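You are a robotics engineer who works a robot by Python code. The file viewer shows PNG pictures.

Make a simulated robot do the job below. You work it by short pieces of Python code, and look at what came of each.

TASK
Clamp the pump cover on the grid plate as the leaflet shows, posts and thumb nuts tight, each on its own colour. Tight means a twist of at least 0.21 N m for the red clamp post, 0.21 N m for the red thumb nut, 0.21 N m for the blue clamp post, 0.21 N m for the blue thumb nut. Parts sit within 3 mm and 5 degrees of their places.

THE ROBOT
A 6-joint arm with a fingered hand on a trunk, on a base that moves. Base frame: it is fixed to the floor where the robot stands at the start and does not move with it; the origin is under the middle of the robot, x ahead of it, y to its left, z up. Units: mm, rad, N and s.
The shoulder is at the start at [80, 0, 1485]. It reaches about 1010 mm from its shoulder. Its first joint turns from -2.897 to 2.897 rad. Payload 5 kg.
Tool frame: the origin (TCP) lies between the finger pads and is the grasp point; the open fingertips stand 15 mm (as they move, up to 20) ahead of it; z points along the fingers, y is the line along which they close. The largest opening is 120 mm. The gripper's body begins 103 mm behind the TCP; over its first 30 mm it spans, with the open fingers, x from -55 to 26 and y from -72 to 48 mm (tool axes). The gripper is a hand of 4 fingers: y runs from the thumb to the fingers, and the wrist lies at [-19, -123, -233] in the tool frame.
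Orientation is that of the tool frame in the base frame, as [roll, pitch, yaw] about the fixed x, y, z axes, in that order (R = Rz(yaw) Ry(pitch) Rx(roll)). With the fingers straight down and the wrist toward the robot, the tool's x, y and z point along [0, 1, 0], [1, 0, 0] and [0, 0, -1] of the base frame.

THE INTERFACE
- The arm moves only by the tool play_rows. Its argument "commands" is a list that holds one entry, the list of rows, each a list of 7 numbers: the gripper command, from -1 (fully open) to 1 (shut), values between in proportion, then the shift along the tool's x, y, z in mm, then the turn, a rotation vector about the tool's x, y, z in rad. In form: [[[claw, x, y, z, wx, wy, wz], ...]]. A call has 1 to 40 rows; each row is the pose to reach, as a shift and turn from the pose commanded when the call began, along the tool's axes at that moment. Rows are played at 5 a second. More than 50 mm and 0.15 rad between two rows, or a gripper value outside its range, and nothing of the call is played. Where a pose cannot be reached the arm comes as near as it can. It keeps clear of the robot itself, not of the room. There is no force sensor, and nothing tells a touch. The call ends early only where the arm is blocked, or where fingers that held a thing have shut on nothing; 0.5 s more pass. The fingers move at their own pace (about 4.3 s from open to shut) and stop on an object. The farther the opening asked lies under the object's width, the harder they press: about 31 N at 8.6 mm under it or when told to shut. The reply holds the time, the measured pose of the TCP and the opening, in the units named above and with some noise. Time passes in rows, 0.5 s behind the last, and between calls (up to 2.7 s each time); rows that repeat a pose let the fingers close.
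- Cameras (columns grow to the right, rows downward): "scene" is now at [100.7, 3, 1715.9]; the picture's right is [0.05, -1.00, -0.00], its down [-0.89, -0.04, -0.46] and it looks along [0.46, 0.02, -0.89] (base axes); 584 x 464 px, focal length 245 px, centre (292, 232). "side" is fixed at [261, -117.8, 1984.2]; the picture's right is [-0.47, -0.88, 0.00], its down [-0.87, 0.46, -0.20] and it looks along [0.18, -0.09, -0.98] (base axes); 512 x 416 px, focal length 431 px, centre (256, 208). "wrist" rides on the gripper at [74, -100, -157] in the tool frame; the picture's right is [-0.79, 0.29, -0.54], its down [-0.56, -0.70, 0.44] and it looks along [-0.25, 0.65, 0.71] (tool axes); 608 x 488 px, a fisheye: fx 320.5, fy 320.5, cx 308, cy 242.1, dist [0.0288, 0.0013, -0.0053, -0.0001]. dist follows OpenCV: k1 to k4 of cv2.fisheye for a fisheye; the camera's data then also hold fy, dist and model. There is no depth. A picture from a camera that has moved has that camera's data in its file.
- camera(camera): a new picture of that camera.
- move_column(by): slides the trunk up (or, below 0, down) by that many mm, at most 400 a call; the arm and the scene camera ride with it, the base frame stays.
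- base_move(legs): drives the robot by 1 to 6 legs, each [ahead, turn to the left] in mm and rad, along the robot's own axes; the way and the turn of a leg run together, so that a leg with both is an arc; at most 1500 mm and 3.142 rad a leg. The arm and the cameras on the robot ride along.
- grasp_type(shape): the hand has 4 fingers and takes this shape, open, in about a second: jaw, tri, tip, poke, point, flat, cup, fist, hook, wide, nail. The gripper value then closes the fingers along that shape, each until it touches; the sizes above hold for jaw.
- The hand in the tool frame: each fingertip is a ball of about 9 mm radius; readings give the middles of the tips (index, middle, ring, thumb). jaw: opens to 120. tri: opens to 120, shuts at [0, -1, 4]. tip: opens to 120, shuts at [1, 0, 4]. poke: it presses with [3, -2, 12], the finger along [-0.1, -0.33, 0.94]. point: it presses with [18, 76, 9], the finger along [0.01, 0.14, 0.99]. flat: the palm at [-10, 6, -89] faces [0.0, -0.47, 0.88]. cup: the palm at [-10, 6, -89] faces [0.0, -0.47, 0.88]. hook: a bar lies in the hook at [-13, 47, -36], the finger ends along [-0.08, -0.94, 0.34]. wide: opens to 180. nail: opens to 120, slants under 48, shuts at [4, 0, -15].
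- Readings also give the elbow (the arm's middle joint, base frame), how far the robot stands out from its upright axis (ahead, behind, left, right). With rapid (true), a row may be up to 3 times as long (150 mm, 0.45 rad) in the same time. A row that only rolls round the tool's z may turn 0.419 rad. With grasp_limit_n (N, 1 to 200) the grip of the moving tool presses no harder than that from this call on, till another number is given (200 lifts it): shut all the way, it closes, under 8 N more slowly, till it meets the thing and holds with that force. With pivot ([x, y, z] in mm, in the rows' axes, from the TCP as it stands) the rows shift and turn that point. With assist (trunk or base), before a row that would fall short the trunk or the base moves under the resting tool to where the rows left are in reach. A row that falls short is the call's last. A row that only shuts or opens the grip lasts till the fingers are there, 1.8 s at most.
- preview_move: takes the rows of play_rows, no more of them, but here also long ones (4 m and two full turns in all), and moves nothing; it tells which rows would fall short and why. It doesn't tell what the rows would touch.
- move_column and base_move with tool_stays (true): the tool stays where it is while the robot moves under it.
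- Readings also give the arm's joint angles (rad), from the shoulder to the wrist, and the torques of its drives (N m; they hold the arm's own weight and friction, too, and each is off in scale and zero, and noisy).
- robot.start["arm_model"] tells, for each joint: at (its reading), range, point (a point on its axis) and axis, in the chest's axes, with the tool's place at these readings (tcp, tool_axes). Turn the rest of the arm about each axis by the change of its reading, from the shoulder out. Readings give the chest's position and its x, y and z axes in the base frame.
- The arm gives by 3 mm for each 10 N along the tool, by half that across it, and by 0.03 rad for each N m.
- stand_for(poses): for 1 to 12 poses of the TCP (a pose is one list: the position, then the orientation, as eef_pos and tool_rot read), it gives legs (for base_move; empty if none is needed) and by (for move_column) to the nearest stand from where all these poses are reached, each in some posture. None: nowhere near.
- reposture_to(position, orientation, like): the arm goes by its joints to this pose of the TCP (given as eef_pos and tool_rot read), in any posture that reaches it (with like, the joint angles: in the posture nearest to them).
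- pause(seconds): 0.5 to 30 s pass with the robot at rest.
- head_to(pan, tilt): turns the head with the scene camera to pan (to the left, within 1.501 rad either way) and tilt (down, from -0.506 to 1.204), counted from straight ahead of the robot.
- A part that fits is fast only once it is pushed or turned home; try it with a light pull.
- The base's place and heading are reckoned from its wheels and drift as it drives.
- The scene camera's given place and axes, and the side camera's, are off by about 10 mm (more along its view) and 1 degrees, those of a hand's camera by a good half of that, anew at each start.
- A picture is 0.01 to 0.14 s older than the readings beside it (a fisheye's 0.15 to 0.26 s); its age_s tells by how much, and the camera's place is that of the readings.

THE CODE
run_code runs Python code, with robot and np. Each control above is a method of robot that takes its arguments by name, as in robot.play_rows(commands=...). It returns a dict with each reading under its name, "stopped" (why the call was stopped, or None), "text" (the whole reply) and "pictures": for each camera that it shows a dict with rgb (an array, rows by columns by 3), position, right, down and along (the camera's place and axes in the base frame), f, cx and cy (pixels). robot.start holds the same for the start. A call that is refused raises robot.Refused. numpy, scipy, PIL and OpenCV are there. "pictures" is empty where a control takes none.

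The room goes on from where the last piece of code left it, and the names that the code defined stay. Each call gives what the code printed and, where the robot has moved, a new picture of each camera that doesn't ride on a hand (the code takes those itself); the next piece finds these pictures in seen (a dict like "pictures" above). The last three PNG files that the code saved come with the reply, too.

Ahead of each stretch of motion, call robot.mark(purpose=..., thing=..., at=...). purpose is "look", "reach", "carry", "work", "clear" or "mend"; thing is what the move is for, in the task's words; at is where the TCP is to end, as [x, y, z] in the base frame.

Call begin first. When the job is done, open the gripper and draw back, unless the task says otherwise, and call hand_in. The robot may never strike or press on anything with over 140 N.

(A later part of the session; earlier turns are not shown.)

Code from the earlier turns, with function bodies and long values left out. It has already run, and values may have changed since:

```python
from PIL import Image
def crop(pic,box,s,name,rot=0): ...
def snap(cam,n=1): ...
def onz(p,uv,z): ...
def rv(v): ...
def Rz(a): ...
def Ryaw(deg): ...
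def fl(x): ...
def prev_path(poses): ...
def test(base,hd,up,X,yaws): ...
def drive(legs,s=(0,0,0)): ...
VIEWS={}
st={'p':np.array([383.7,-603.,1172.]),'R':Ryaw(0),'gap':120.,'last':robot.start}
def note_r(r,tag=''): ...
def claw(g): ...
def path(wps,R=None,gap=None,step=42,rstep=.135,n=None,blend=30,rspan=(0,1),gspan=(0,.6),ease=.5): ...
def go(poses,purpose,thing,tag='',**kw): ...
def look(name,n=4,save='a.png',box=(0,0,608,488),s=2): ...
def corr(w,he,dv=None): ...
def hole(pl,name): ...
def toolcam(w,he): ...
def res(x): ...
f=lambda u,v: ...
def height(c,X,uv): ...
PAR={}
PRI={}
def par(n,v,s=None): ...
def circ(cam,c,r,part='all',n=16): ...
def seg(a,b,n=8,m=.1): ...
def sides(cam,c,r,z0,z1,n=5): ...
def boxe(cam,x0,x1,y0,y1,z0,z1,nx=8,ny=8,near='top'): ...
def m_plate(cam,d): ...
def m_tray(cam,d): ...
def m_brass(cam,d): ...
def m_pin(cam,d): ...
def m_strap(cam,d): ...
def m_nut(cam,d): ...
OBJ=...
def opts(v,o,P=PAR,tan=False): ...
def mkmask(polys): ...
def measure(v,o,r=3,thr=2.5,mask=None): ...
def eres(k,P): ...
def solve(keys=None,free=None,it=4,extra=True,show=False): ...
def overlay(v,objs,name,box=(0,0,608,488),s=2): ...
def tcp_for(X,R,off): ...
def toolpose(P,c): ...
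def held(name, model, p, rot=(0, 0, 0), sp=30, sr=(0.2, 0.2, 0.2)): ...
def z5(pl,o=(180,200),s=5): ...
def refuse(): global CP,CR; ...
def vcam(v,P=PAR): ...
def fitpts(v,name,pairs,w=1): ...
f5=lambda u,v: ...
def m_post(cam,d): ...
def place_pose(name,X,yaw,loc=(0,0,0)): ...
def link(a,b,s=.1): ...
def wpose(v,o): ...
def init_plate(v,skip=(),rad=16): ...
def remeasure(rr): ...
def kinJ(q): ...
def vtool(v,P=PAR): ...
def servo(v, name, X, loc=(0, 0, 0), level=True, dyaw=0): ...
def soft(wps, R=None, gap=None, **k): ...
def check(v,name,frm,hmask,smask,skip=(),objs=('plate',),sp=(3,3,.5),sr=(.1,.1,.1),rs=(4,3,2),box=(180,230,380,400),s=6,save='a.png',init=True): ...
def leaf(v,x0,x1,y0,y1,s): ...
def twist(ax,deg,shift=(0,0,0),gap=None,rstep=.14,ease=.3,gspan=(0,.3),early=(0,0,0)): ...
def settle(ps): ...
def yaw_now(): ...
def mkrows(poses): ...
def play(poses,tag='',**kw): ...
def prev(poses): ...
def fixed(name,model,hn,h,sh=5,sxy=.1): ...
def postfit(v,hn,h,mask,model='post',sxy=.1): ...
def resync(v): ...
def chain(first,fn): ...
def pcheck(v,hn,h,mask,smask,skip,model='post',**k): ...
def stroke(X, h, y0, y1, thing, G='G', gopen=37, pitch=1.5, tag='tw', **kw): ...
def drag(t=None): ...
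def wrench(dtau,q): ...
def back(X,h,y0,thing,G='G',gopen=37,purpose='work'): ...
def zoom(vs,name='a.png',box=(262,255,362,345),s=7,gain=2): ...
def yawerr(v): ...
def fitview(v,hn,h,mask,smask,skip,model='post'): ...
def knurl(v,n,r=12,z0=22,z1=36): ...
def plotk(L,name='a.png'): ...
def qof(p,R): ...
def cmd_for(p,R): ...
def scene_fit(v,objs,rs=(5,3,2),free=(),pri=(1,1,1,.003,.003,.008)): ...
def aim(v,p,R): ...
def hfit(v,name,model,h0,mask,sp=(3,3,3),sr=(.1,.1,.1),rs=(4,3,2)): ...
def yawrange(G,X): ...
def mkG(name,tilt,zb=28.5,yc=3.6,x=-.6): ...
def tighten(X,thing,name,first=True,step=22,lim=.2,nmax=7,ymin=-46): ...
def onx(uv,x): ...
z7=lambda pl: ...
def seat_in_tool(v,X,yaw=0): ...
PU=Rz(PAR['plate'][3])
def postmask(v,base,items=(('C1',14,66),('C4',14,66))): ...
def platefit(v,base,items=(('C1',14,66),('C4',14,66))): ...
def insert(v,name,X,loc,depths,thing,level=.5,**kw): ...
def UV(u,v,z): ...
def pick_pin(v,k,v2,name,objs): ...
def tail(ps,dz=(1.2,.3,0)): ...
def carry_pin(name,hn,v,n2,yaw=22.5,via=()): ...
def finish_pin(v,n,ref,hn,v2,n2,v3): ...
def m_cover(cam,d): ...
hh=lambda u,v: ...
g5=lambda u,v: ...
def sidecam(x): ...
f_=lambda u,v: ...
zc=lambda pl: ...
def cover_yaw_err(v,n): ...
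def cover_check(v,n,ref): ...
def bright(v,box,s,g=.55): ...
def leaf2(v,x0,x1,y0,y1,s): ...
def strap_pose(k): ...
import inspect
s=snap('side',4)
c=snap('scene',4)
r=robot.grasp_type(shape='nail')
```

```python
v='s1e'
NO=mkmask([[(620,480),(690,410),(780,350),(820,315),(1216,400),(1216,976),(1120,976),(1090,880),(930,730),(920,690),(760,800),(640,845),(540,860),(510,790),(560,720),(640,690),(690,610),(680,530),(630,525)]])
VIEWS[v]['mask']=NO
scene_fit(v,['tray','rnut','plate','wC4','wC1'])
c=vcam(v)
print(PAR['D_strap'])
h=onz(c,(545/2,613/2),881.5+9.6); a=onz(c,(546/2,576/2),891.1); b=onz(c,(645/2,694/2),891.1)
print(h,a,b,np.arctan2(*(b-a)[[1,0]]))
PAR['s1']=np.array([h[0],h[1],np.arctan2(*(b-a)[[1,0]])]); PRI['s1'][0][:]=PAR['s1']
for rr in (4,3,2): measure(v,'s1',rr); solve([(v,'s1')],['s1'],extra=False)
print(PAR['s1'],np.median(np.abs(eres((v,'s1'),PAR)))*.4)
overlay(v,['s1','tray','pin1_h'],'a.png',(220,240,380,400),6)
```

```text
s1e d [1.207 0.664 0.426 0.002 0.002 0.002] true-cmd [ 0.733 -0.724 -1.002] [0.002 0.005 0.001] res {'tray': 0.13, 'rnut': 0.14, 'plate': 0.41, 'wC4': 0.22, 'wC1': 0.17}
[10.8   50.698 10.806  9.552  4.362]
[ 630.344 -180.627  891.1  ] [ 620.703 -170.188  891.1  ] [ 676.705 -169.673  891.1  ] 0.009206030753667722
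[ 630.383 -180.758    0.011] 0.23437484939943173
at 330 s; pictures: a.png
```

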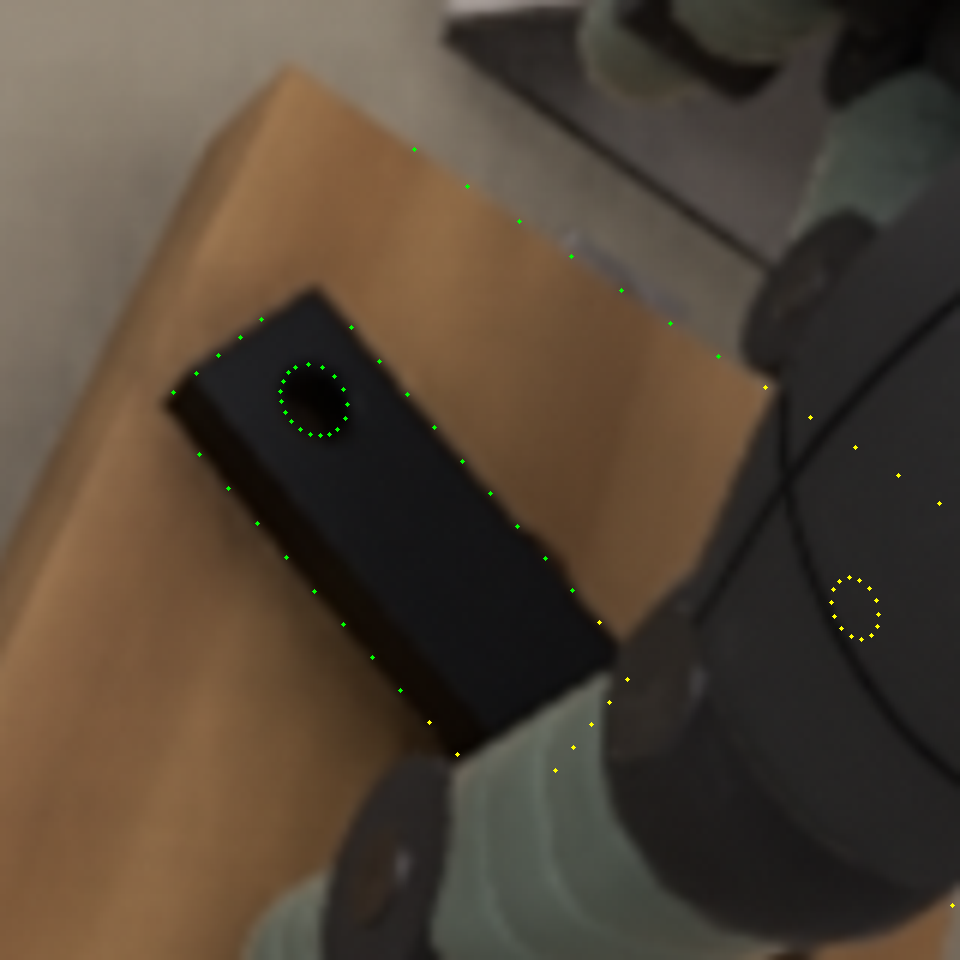

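```python
print(onz(c,(220+552/6,240+538/6),881.5), np.array([628.3,-184.3])+40*np.array([np.cos(.387),np.sin(.387)]))
def freeobj(name,model,p,rot,sp=(5,5,1),sr=(.03,.1,.2)):
    par(name,[*p,*rot],list(sp)+list(sr))
    OBJ[name]=(model,[name],lambda P,c:(P[name][:3],Rz(P[name][5])@rv([*P[name][3:5],0])))
freeobj('s1f','strap',[630.4,-180.8,882.5],[0,-.1,0.0],sp=(5,5,.3))
for rr in (3,2,2): measure(v,'s1f',rr); solve([(v,'s1f')],['s1f'],extra=False)
print(PAR['s1f'],np.median(np.abs(eres((v,'s1f'),PAR)))*.4)
overlay(v,['s1f'],'a.png',(235,275,345,385),8)
Image.fromarray(bright(v,(235,275,345,385),8)).save('b.png')
Image.fromarray(bright('s1d',(235,265,365,385),8)).save('c.png')
```

```text
[ 664.479 -159.422  881.5  ] [ 665.342 -169.204]
[ 631.034 -181.288  882.554    0.019   -0.072   -0.042] 0.16155971039435746
at 330 s; pictures: a.png, b.png, c.png
```

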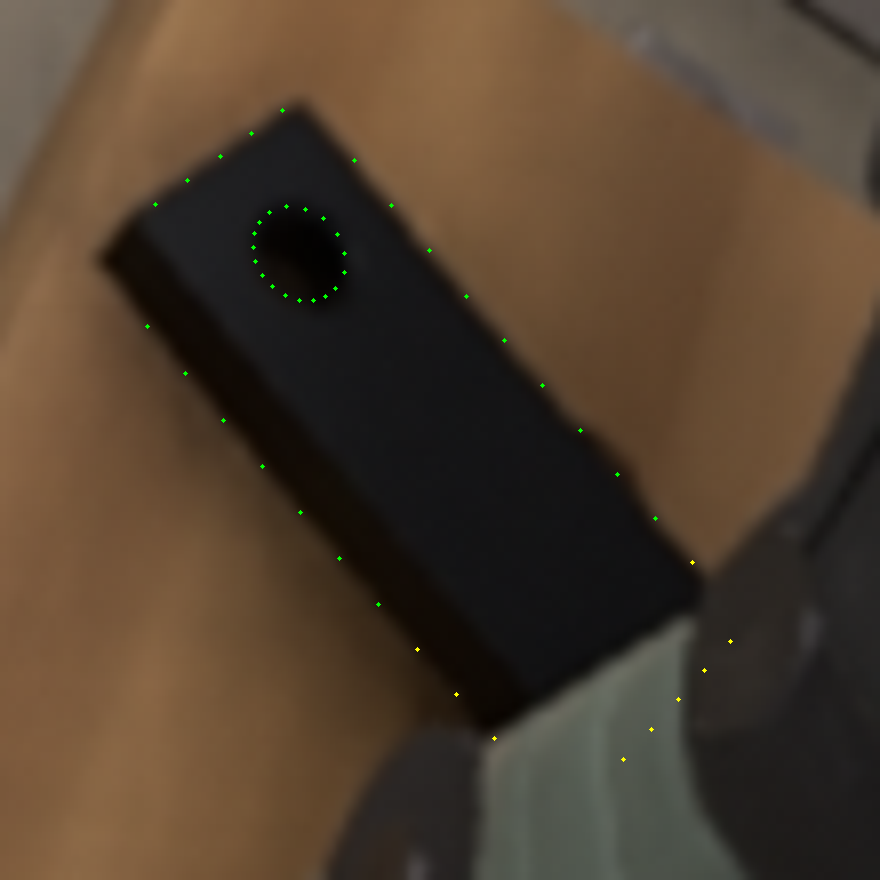

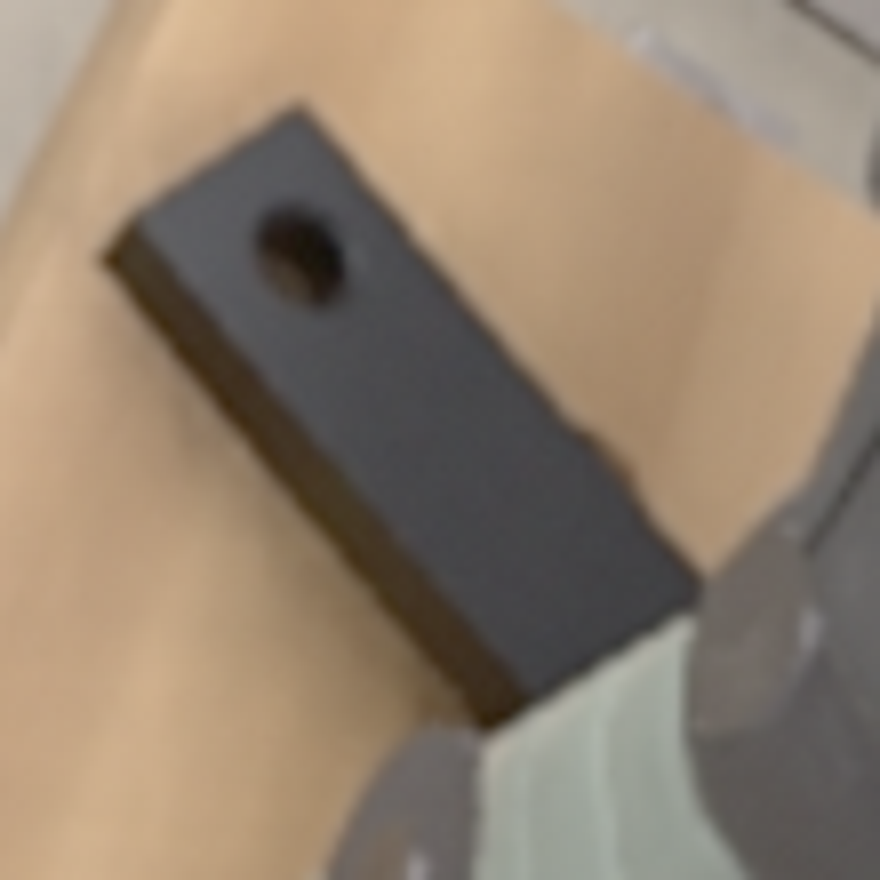

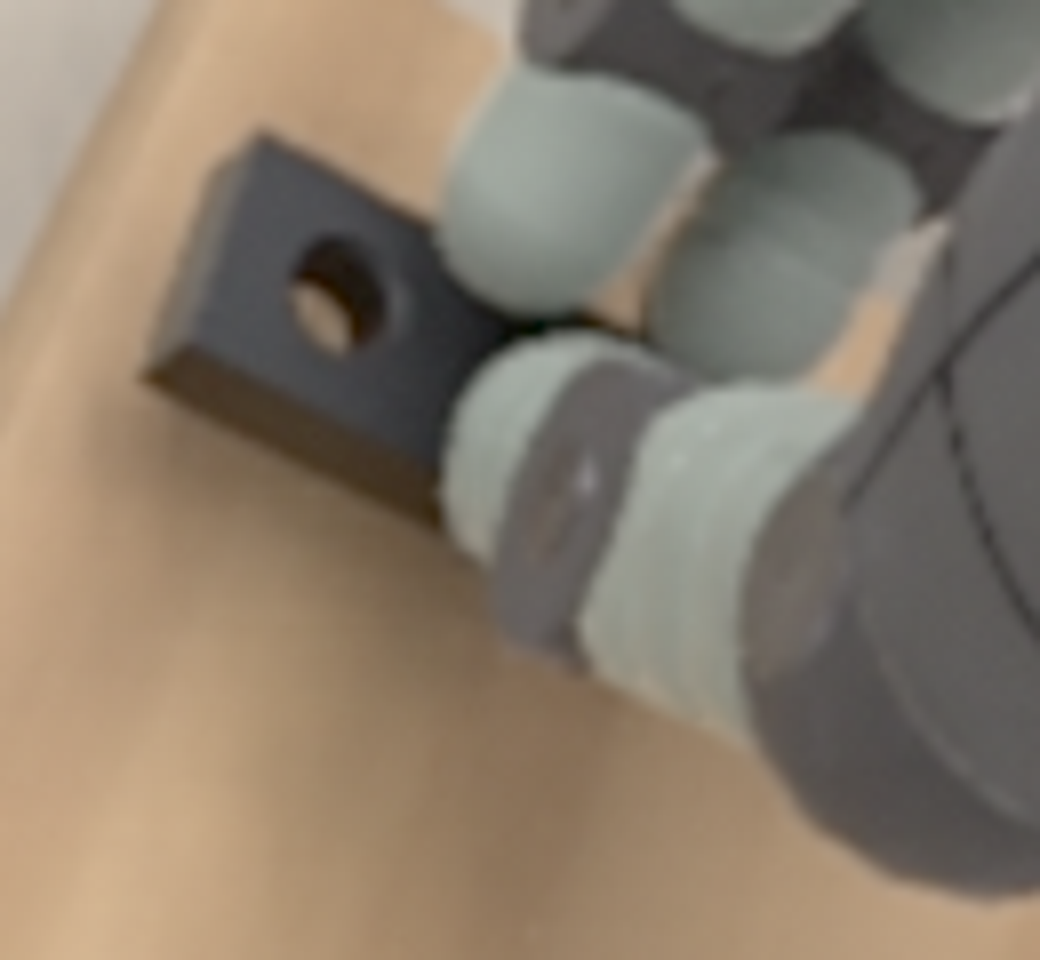

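```python
po,Ro=wpose('s1e','s1f'); Xc=po+Ro@np.array([21,0,5.]); ys=np.degrees(PAR['s1f'][5])+90
R=Ryaw(ys); p=Xc-R@np.array([4,0,0]); p[2]=903
pc,Rc=aim('s1e',p,R); print(pc,ys)
ps=path([pc],Rc,32,n=14,gspan=(0,.3))
r=go(ps,'mend','black strap for the red post','hov')
look('s1f_')
```

```text
[ 654.862 -181.72   904.002] 87.56554866712008
hov t 333.7 pos [ 654.1 -181.2  904.7] err [-0.762  0.52   0.698] rerr [-2. -3. -3.] gap 31.5 stop None
    tips [[2.4, 24.6, -15.1], [-11.4, -4.2, -54.8], [-33.0, -8.2, -65.0], [2.9, -26.4, -15.9]] tq [-0.39, 17.89, 2.4, 9.07, 1.55, 0.19, -0.33]
s1f_ cam in read [  72.141 -101.015 -157.12 ] [-0.612  0.84   2.452] in cmd [  73.73   -99.981 -157.8  ] [-0.616  0.836  2.454]
at 334 s; pictures: scene, side, a.png
```

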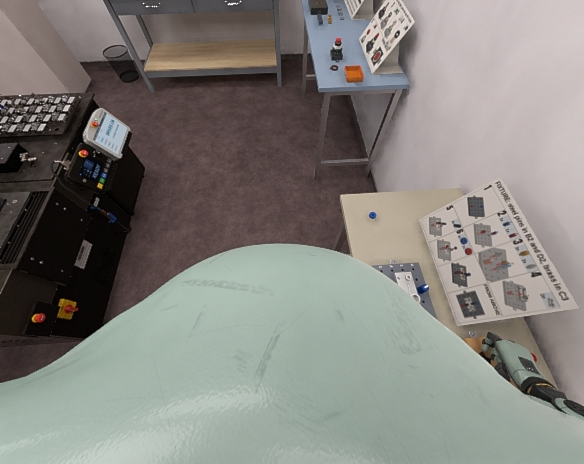

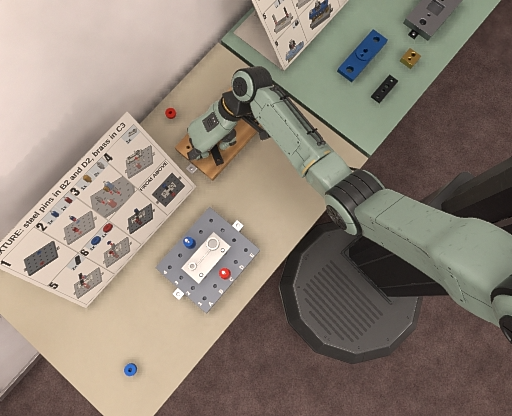

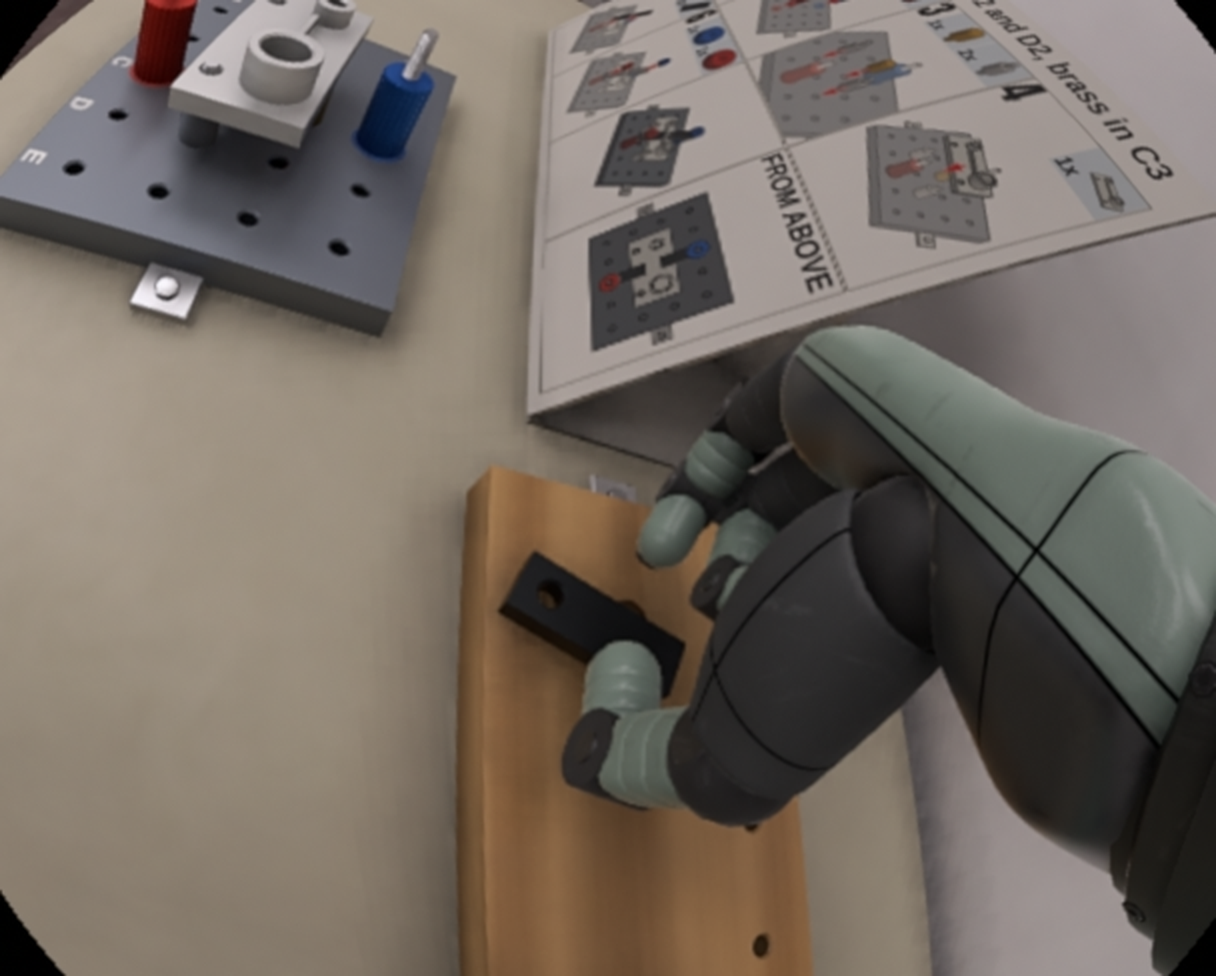

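```python
v='s1f_'
N32=mkmask([[(630,560),(650,490),(700,420),(780,350),(820,315),(1216,400),(1216,976),(1120,976),(1090,880),(930,730),(920,690),(800,810),(740,835),(600,810),(555,780),(575,700),(585,645),(625,632),(665,660),(668,700),(690,700),(705,630),(685,600),(700,560),(660,575)]])
VIEWS[v]['mask']=N32
scene_fit(v,['tray','plate','wC4','bpost_h','brass_h'])
for rr in (3,2,2):
    for vv in ('s1e',v): measure(vv,'s1f',rr)
    solve([(vv,'s1f') for vv in ('s1e',v)],['s1f'],extra=False)
print(PAR['s1f'],[np.median(np.abs(eres((vv,'s1f'),PAR)))*.4 for vv in ('s1e',v)])
overlay(v,['s1f'],'a.png',(235,235,375,375),7)
Image.fromarray(bright(v,(235,215,395,415),6)).save('b.png')
```

```text
s1f_ d [ 0.095  0.059  0.438  0.002 -0.001  0.01 ] true-cmd [-0.645 -0.665 -1.215] [-0.001 -0.003  0.003] res {'tray': 0.33, 'plate': 0.38, 'wC4': 0.11, 'bpost_h': 0.2}
[ 631.445 -181.469  882.761    0.015   -0.127   -0.081] [np.float64(0.2080773486910272), np.float64(0.14257931923867193)]
at 334 s; pictures: a.png, b.png
```

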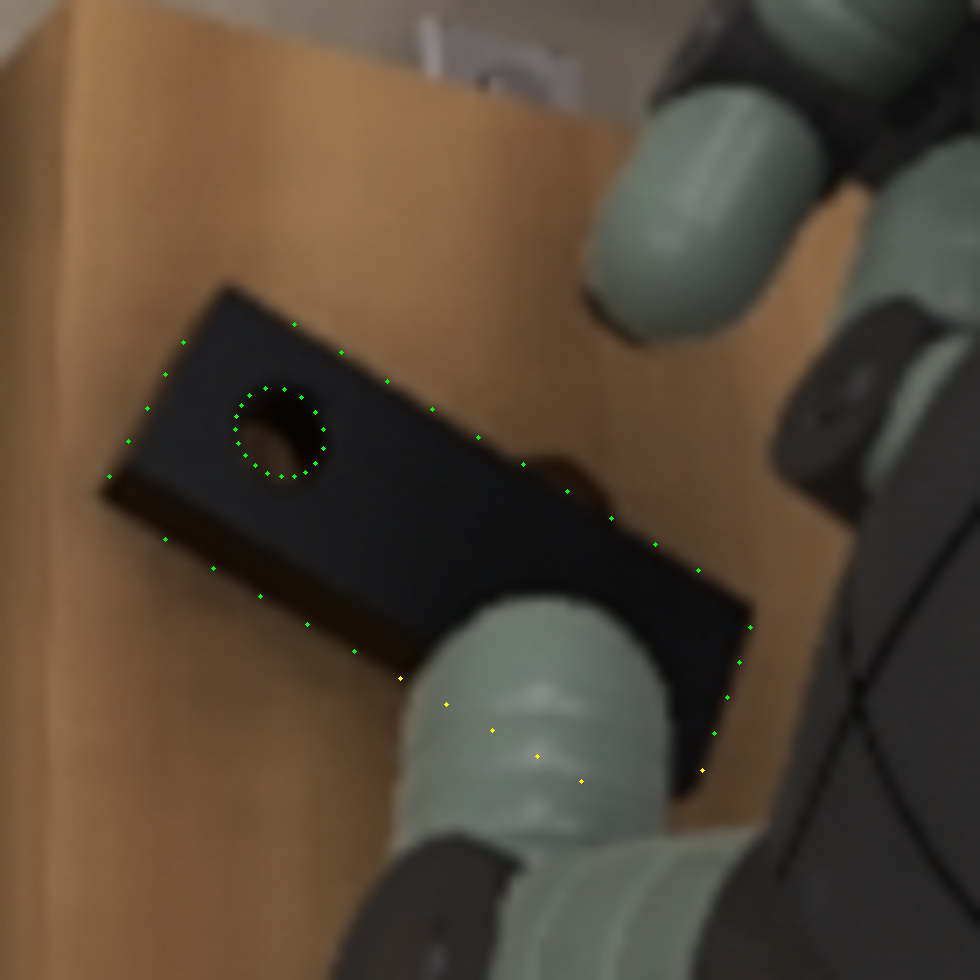

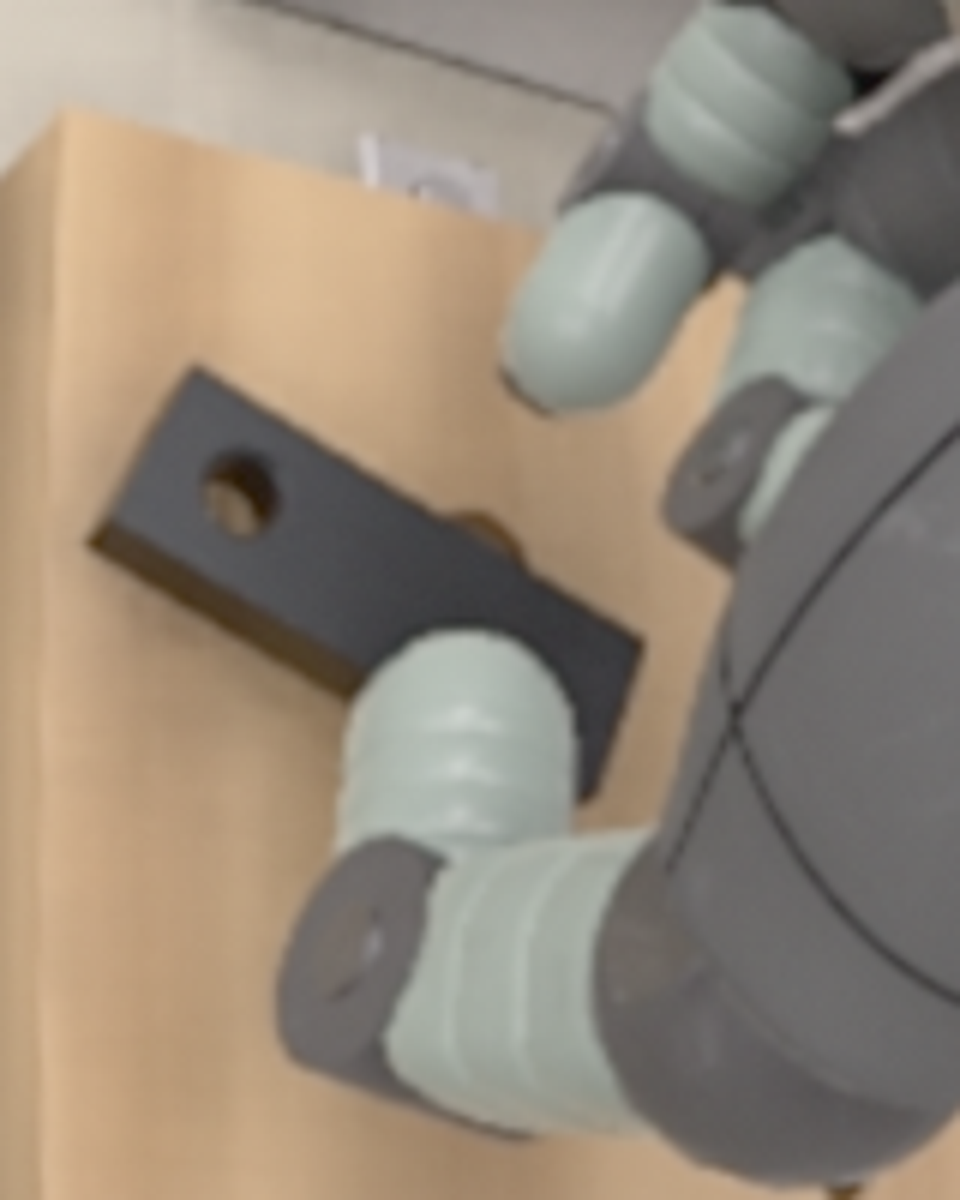

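```python
po,Ro=wpose('s1f_','s1f'); Xc=po+Ro@np.array([21,0,6.]); print(Xc-[0,0,881.5])
R=Rz(-.075)@rv([0,-.12,0])@Ryaw(90); p=Xc-R@np.array([3.1,-.7,-15.5])
pc,Rc=aim('s1f_',p,R); print(pc)
ps=soft([pc],Rc,32,n=4)
ps+=[(pc,Rc,0)]
r=go(ps,'mend','black strap for the red post','grip',grasp_limit_n=8)
look('s1g',box=(200,200,420,420),s=5)
```

```text
[ 651.439 -183.206    9.877]
[ 657.056 -182.212  877.575]
grip t 336.4 pos [ 657.5 -182.3  880.2] err [ 0.444 -0.088  2.625] rerr [ 0. -2.  3.] gap 18.3 stop None
    tips [[4.3, 17.2, -15.0], [-11.2, -4.4, -63.3], [-32.2, -8.5, -71.0], [3.4, -20.1, -18.3]] tq [-0.01, 16.88, 1.8, 8.48, 1.51, 0.23, -0.36]
s1g cam in read [  72.965  -99.18  -157.434] [-0.605  0.84   2.454] in cmd [  72.139  -99.572 -159.808] [-0.605  0.84   2.45 ]
at 336 s; pictures: scene, side, a.png
```

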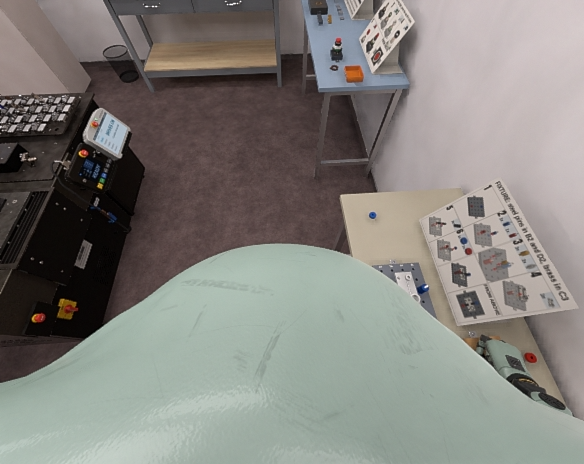

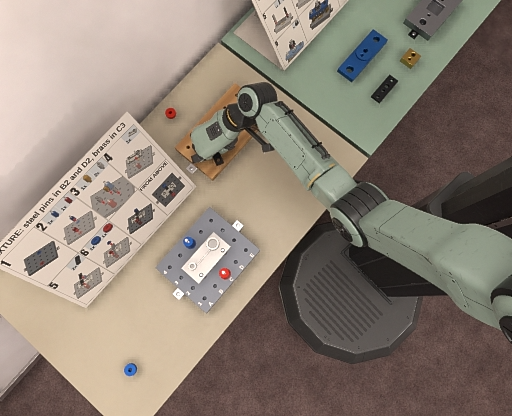

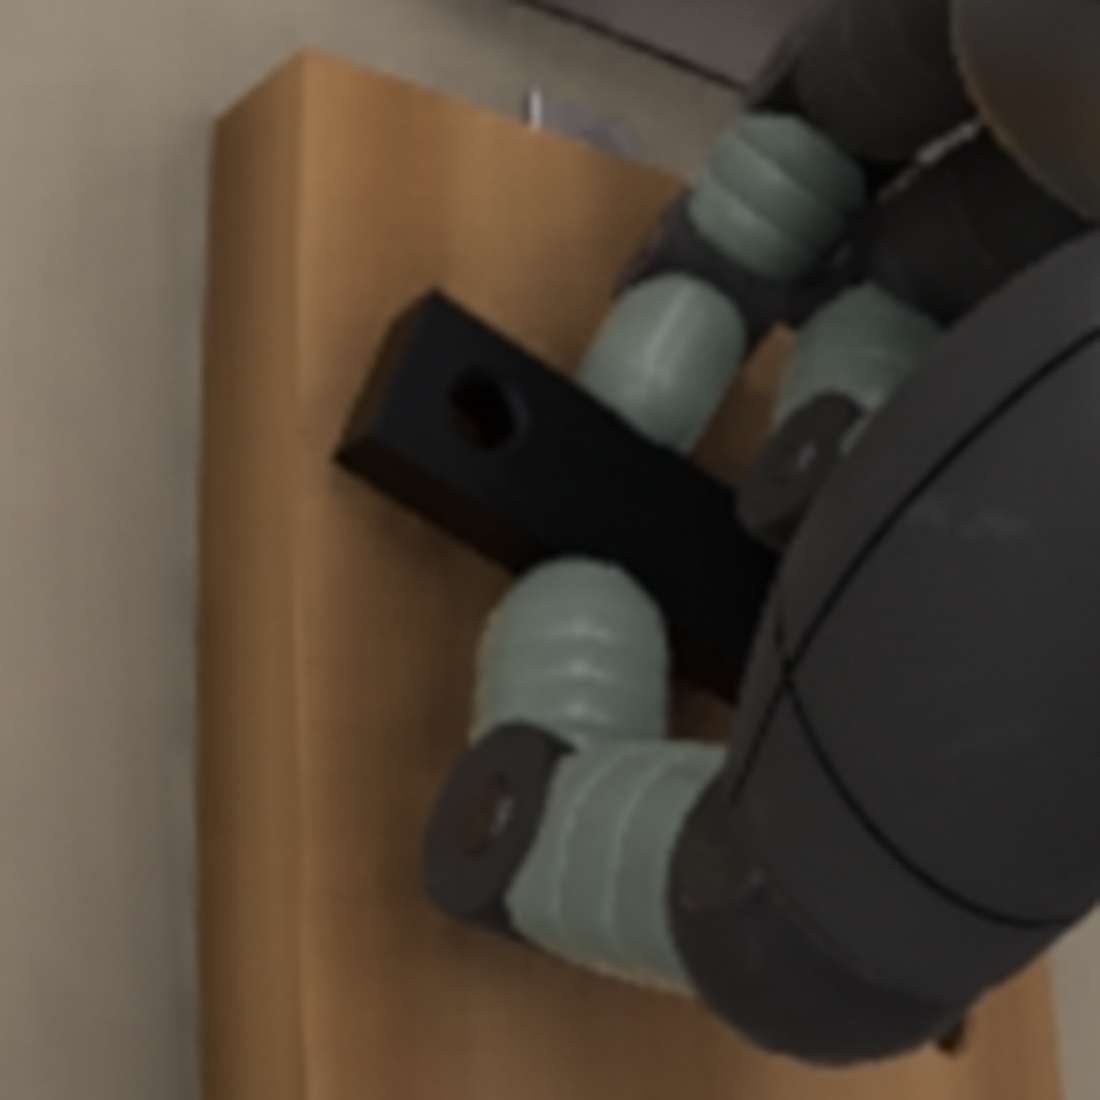

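```python
v='s1g'
def b5(P,o=(200,200),s=5): return [((x/s+o[0])*2,(y/s+o[1])*2) for x,y in P]
thumb=b5([(470,730),(475,620),(520,565),(590,550),(650,590),(672,660),(672,735),(725,735),(765,580),(735,520),(750,450),(780,400),(1100,400),(1100,1100),(600,1100),(420,900),(420,800)])
NH=mkmask([thumb])
NS=mkmask([thumb,[(630,560),(650,490),(700,420),(780,350),(820,315),(1216,400),(1216,976),(1120,976),(1090,880),(930,730),(920,690),(800,810),(740,835),(600,810),(555,780),(575,700),(585,645),(520,590),(570,500)]])
VIEWS[v]['mask']=NS
scene_fit(v,['tray','plate','wC4','bpost_h'])
hfit(v,'hs1','strap',np.array([24.1,-.7,-9.5-2,0,0,-np.pi/2]),NH,sr=(.15,.15,.1))
pt,Rt=vtool(v); po,Ro=wpose(v,'hs1')
for i in (0,3): x=pt+Rt@np.array(VIEWS[v]['tips'][i]); print('tip',x,'in strap',Ro.T@(x-po))
overlay(v,['hs1'],'a.png',(250,240,380,370),7)
Image.fromarray(bright(v,(250,240,380,370),7)).save('b.png')
```

```text
s1g d [0.455 0.42  0.068 0.001 0.    0.002] true-cmd [ 0.079 -0.156  0.241] [-0.     0.003  0.003] res {'tray': 0.25, 'plate': 0.34, 'wC4': 0.08, 'bpost_h': 0.3}
hs1 [26.029 -1.531 -9.504  0.052 -0.008 -1.531] world [ 630.148 -181.957  884.277] [-0.064 -0.004  0.998] res 0.2551936148912756
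tip [ 652.398 -164.783  892.226] in strap [22.147 17.918  6.455]
tip [ 650.23  -202.024  895.604] in strap [ 21.394 -19.353  10.099]
at 336 s; pictures: a.png, b.png
```

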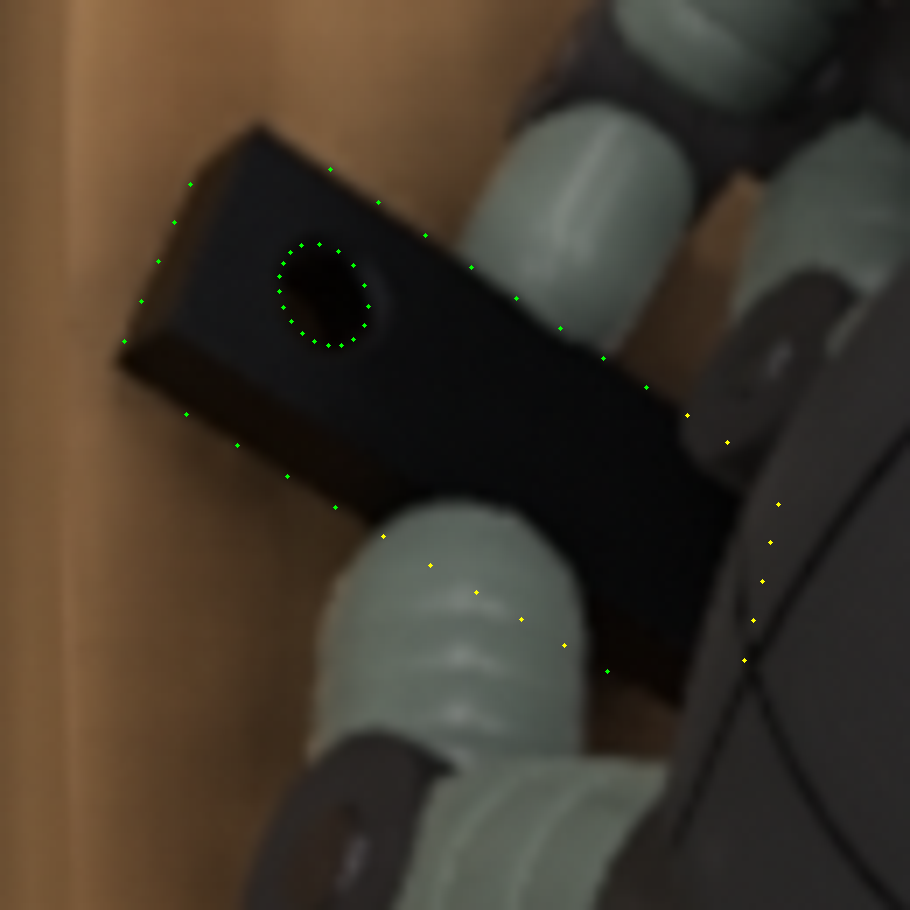

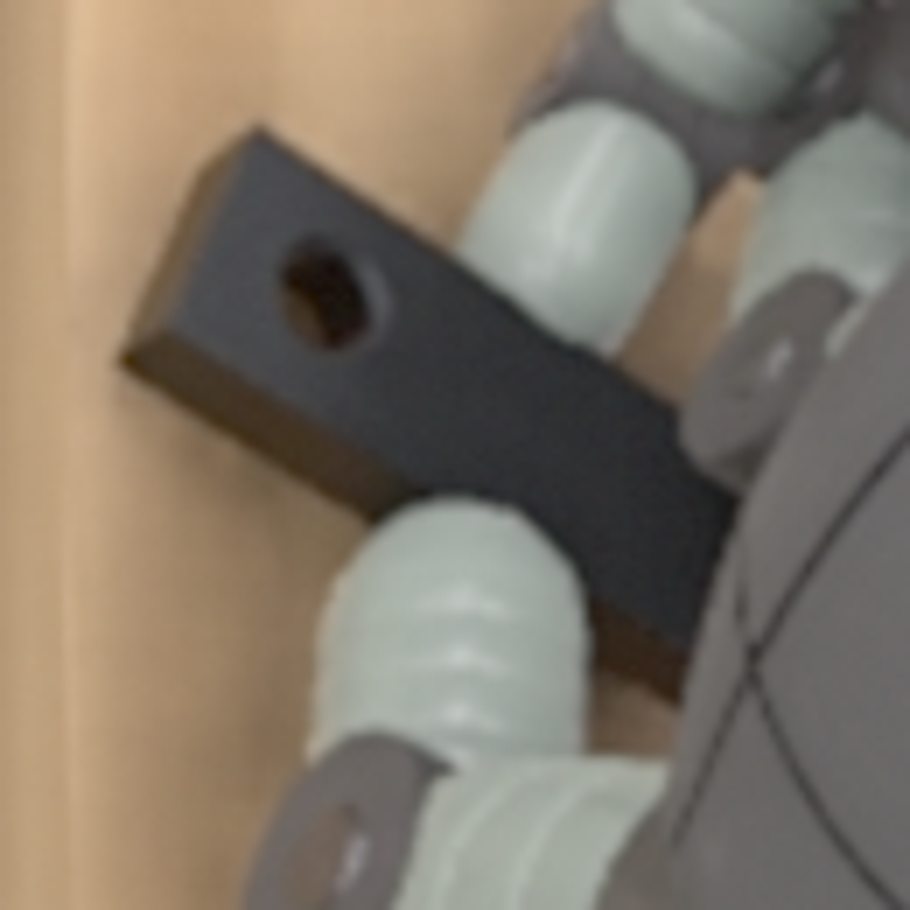

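```python
p0=st['p'].copy()
ps=[(p0+[0,0,d],st['R'],0) for d in (5,13,21,29,34,35)]
r=go(ps,'carry','black strap for the red post','lift')
look('s1h',box=(200,200,420,420),s=5)
v='s1h'; VIEWS[v]['mask']=NS
scene_fit(v,['tray','plate','wC4','bpost_h'])
hfit(v,'hs1','strap',PAR['hs1'].copy(),NH,sr=(.15,.15,.1))
overlay(v,['hs1'],'b.png',(250,240,380,370),7)
```

```text
lift t 337.9 pos [ 655.9 -182.6  915.3] err [-1.156 -0.388  2.725] rerr [ 0. -2.  3.] gap 17.3 stop None
    tips [[5.5, 15.7, -14.4], [-11.7, -2.2, -68.8], [-33.4, -6.1, -78.3], [2.9, -19.9, -17.2]] tq [-0.2, 18.56, 2.85, 8.43, 1.55, 0.26, -0.3]
s1h cam in read [  73.331  -99.9   -156.471] [-0.608  0.837  2.453] in cmd [  74.051 -100.712 -159.128] [-0.608  0.838  2.449]
s1h d [ 1.13   0.992 -0.642 -0.     0.001  0.002] true-cmd [-0.608 -0.248 -0.773] [-0.002  0.002  0.003] res {'tray': 0.35, 'plate': 0.33, 'wC4': 0.12, 'bpost_h': 0.15}
hs1 [25.571 -1.793 -8.607 -0.008  0.041 -1.548] world [ 629.993 -182.344  917.397] [-0.12   0.051  0.991] res 0.11867267833418844
at 338 s; pictures: scene, side, a.png, b.png
```

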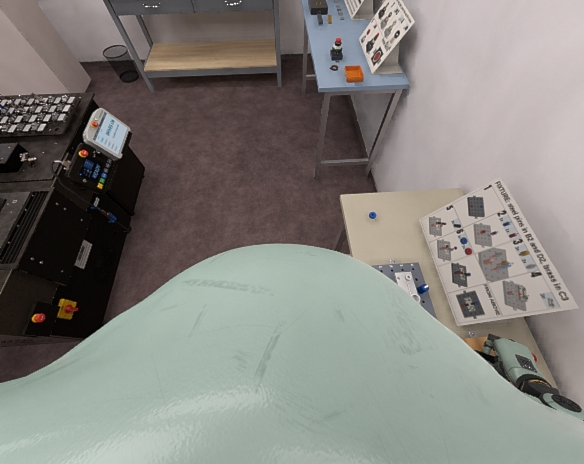

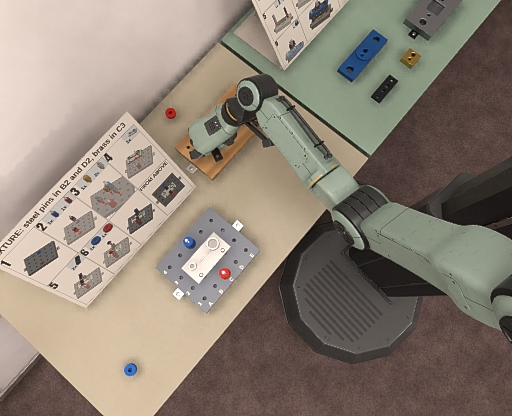

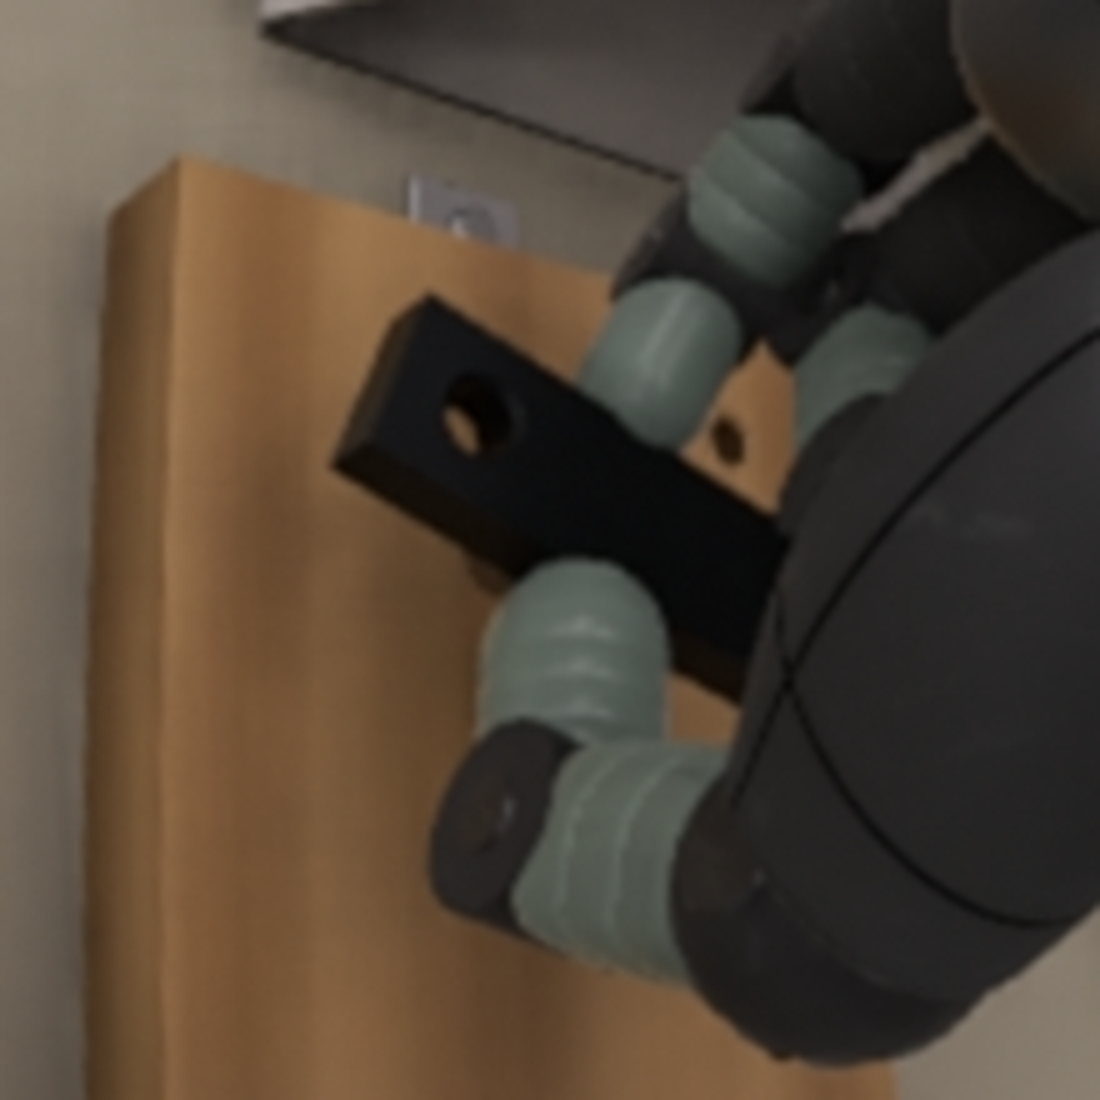

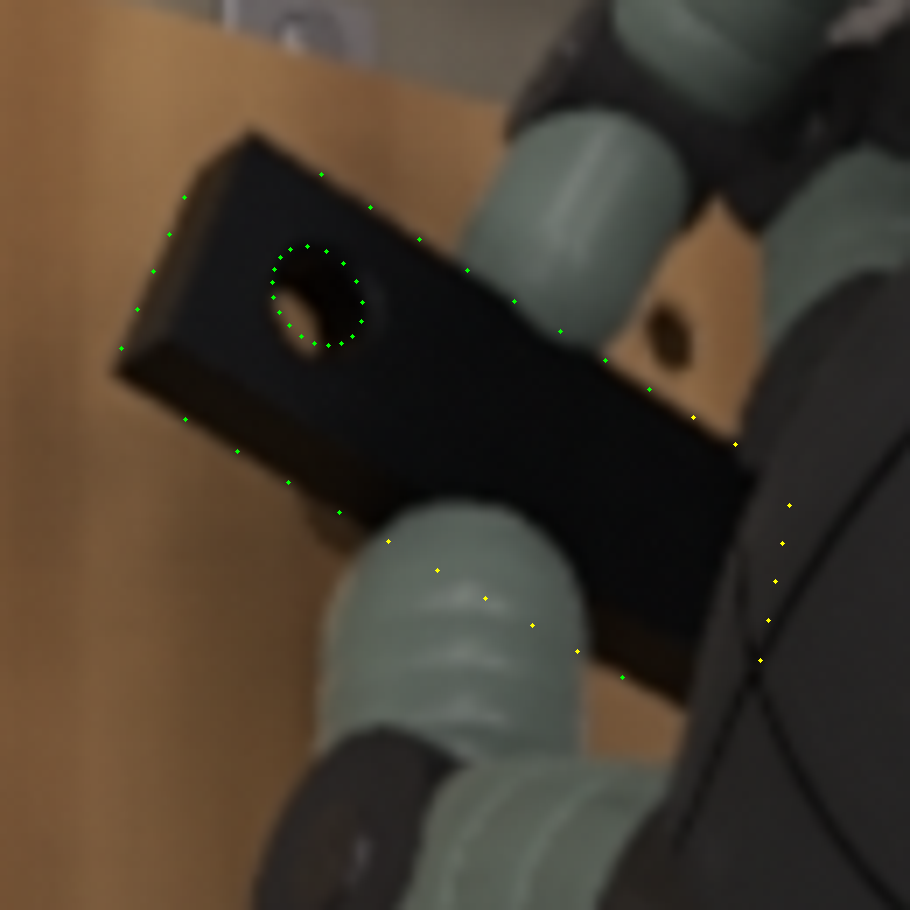

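```python
PZ=PAR['plate'][2]; X1=hole(PAR['plate'],'C1'); X4=hole(PAR['plate'],'C4'); print(X1,X4,PAR['wC1'],PAR['wC4'],PAR['D_post'])
yw=np.degrees(PAR['plate'][3]-PAR['hs1'][5])
p,R=cmd_for(*place_pose('hs1',X1+[0,0,66.7+7],yw)); print(p,yw)
ps=tail(path([UV(480,-385,950),p+UV(25,-30,6),p],R,0,step=32))
r=go(ps,'carry','black strap for the red post','carry')
v='s1i'; look(v)
```

```text
[355.165 -62.932 875.914] [466.387 -17.88  875.914] [ 0.058 -0.117  1.196] [ 0.117 -0.031  0.965] [12.219 40.542  3.536 25.194 11.849  2.991]
[379.053 -51.639 942.574] 110.76167727329265
carry t 341.5 pos [378.3 -51.5 939.5] err [-0.753  0.139 -0.074] rerr [-1.  1. -3.] gap 16.9 stop None
    tips [[5.5, 15.7, -14.4], [-11.7, -2.2, -68.8], [-33.4, -6.1, -78.3], [2.9, -19.9, -17.2]] tq [-0.51, 12.08, 0.97, 8.51, 1.66, 0.4, -0.31]
s1i cam in read [  72.762 -100.909 -159.493] [-0.609  0.839  2.45 ] in cmd [  73.558 -100.266 -159.491] [-0.61   0.839  2.453]
at 341 s; pictures: scene, side, a.png
```

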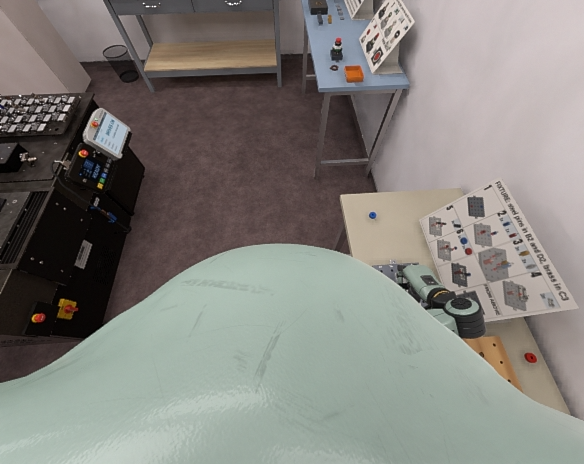

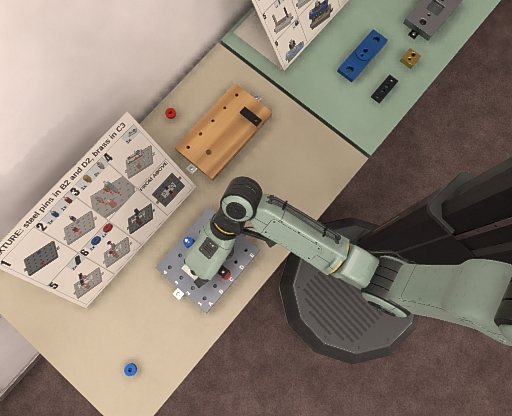

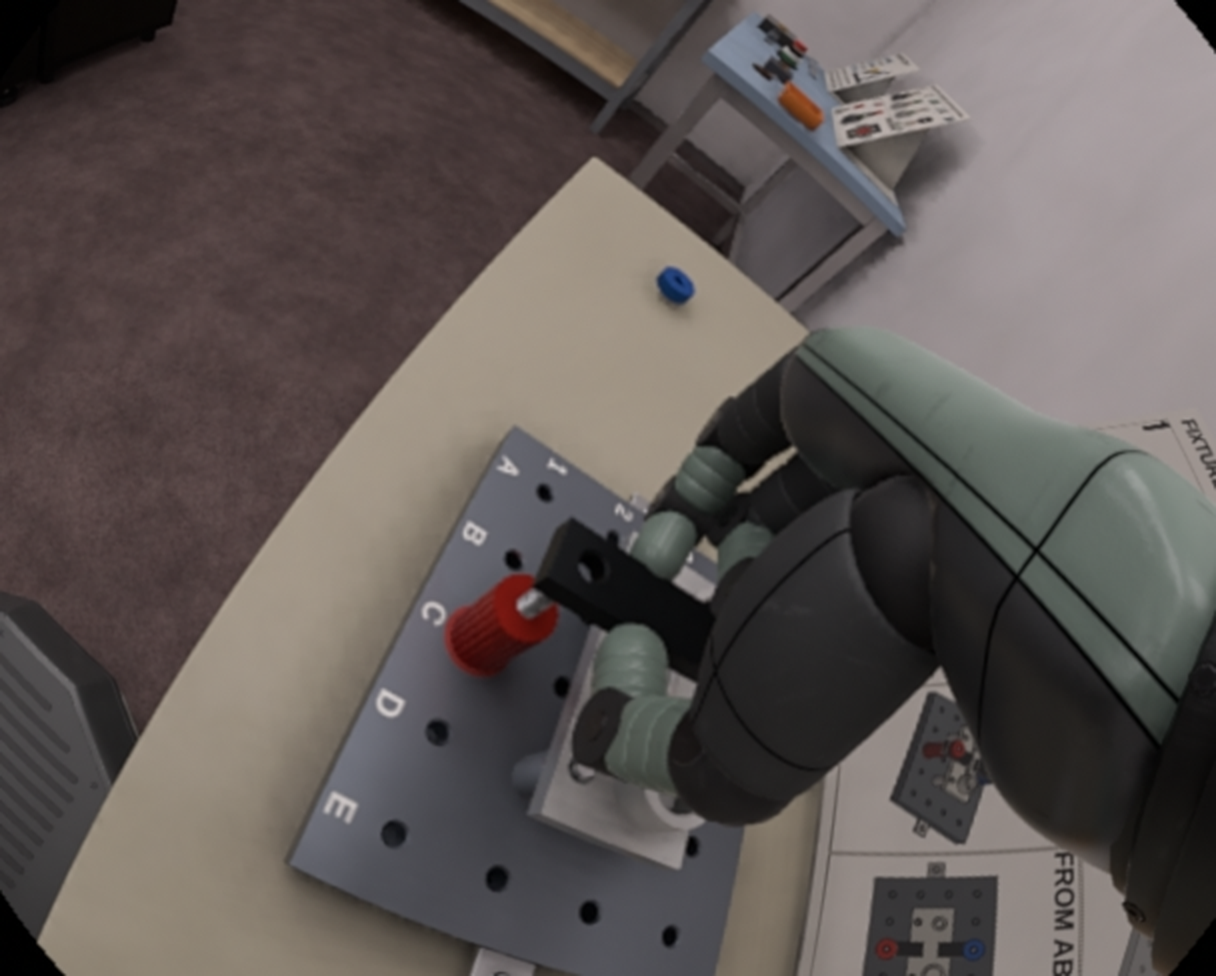

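```python
HANDN=[(625,545),(650,500),(700,420),(780,350),(820,315),(1216,400),(1216,976),(1120,976),(1090,880),(930,730),(920,690),(800,810),(740,835),(600,790),(565,760),(575,700),(590,635),(625,615)]
m=mkmask([HANDN,[(530,590),(570,510),(720,590),(700,690)],[(520,820),(585,620),(720,680),(690,880)],[(500,770),(540,740),(540,800)],[(440,630),(510,565),(565,610),(490,685)]])
VIEWS[v]['mask']=m
scene_fit(v,['plate'])
hfit(v,'hs1','strap',PAR['hs1'].copy(),NH,sp=(2,1,2),sr=(.05,.05,.05))
overlay(v,['hs1','plate','wC1'],'a.png',(140,200,400,460),4)
overlay(v,['hs1','wC1'],'b.png',(215,240,365,360),8)
print(PU.T@(wpose(v,'hs1')[0]-X1))
```

```text
s1i d [ 0.6    0.252  0.35  -0.002 -0.002  0.002] true-cmd [-0.14  -0.239 -0.573] [-0.003  0.001 -0.003] res {'plate': 0.26}
hs1 [25.514 -1.683 -8.409  0.019  0.001 -1.525] world [355.827 -62.796 947.507] [ 0.037 -0.026  0.999] res 0.21631982540954042
[ 0.665 -0.122 71.593]
at 341 s; pictures: a.png, b.png
```

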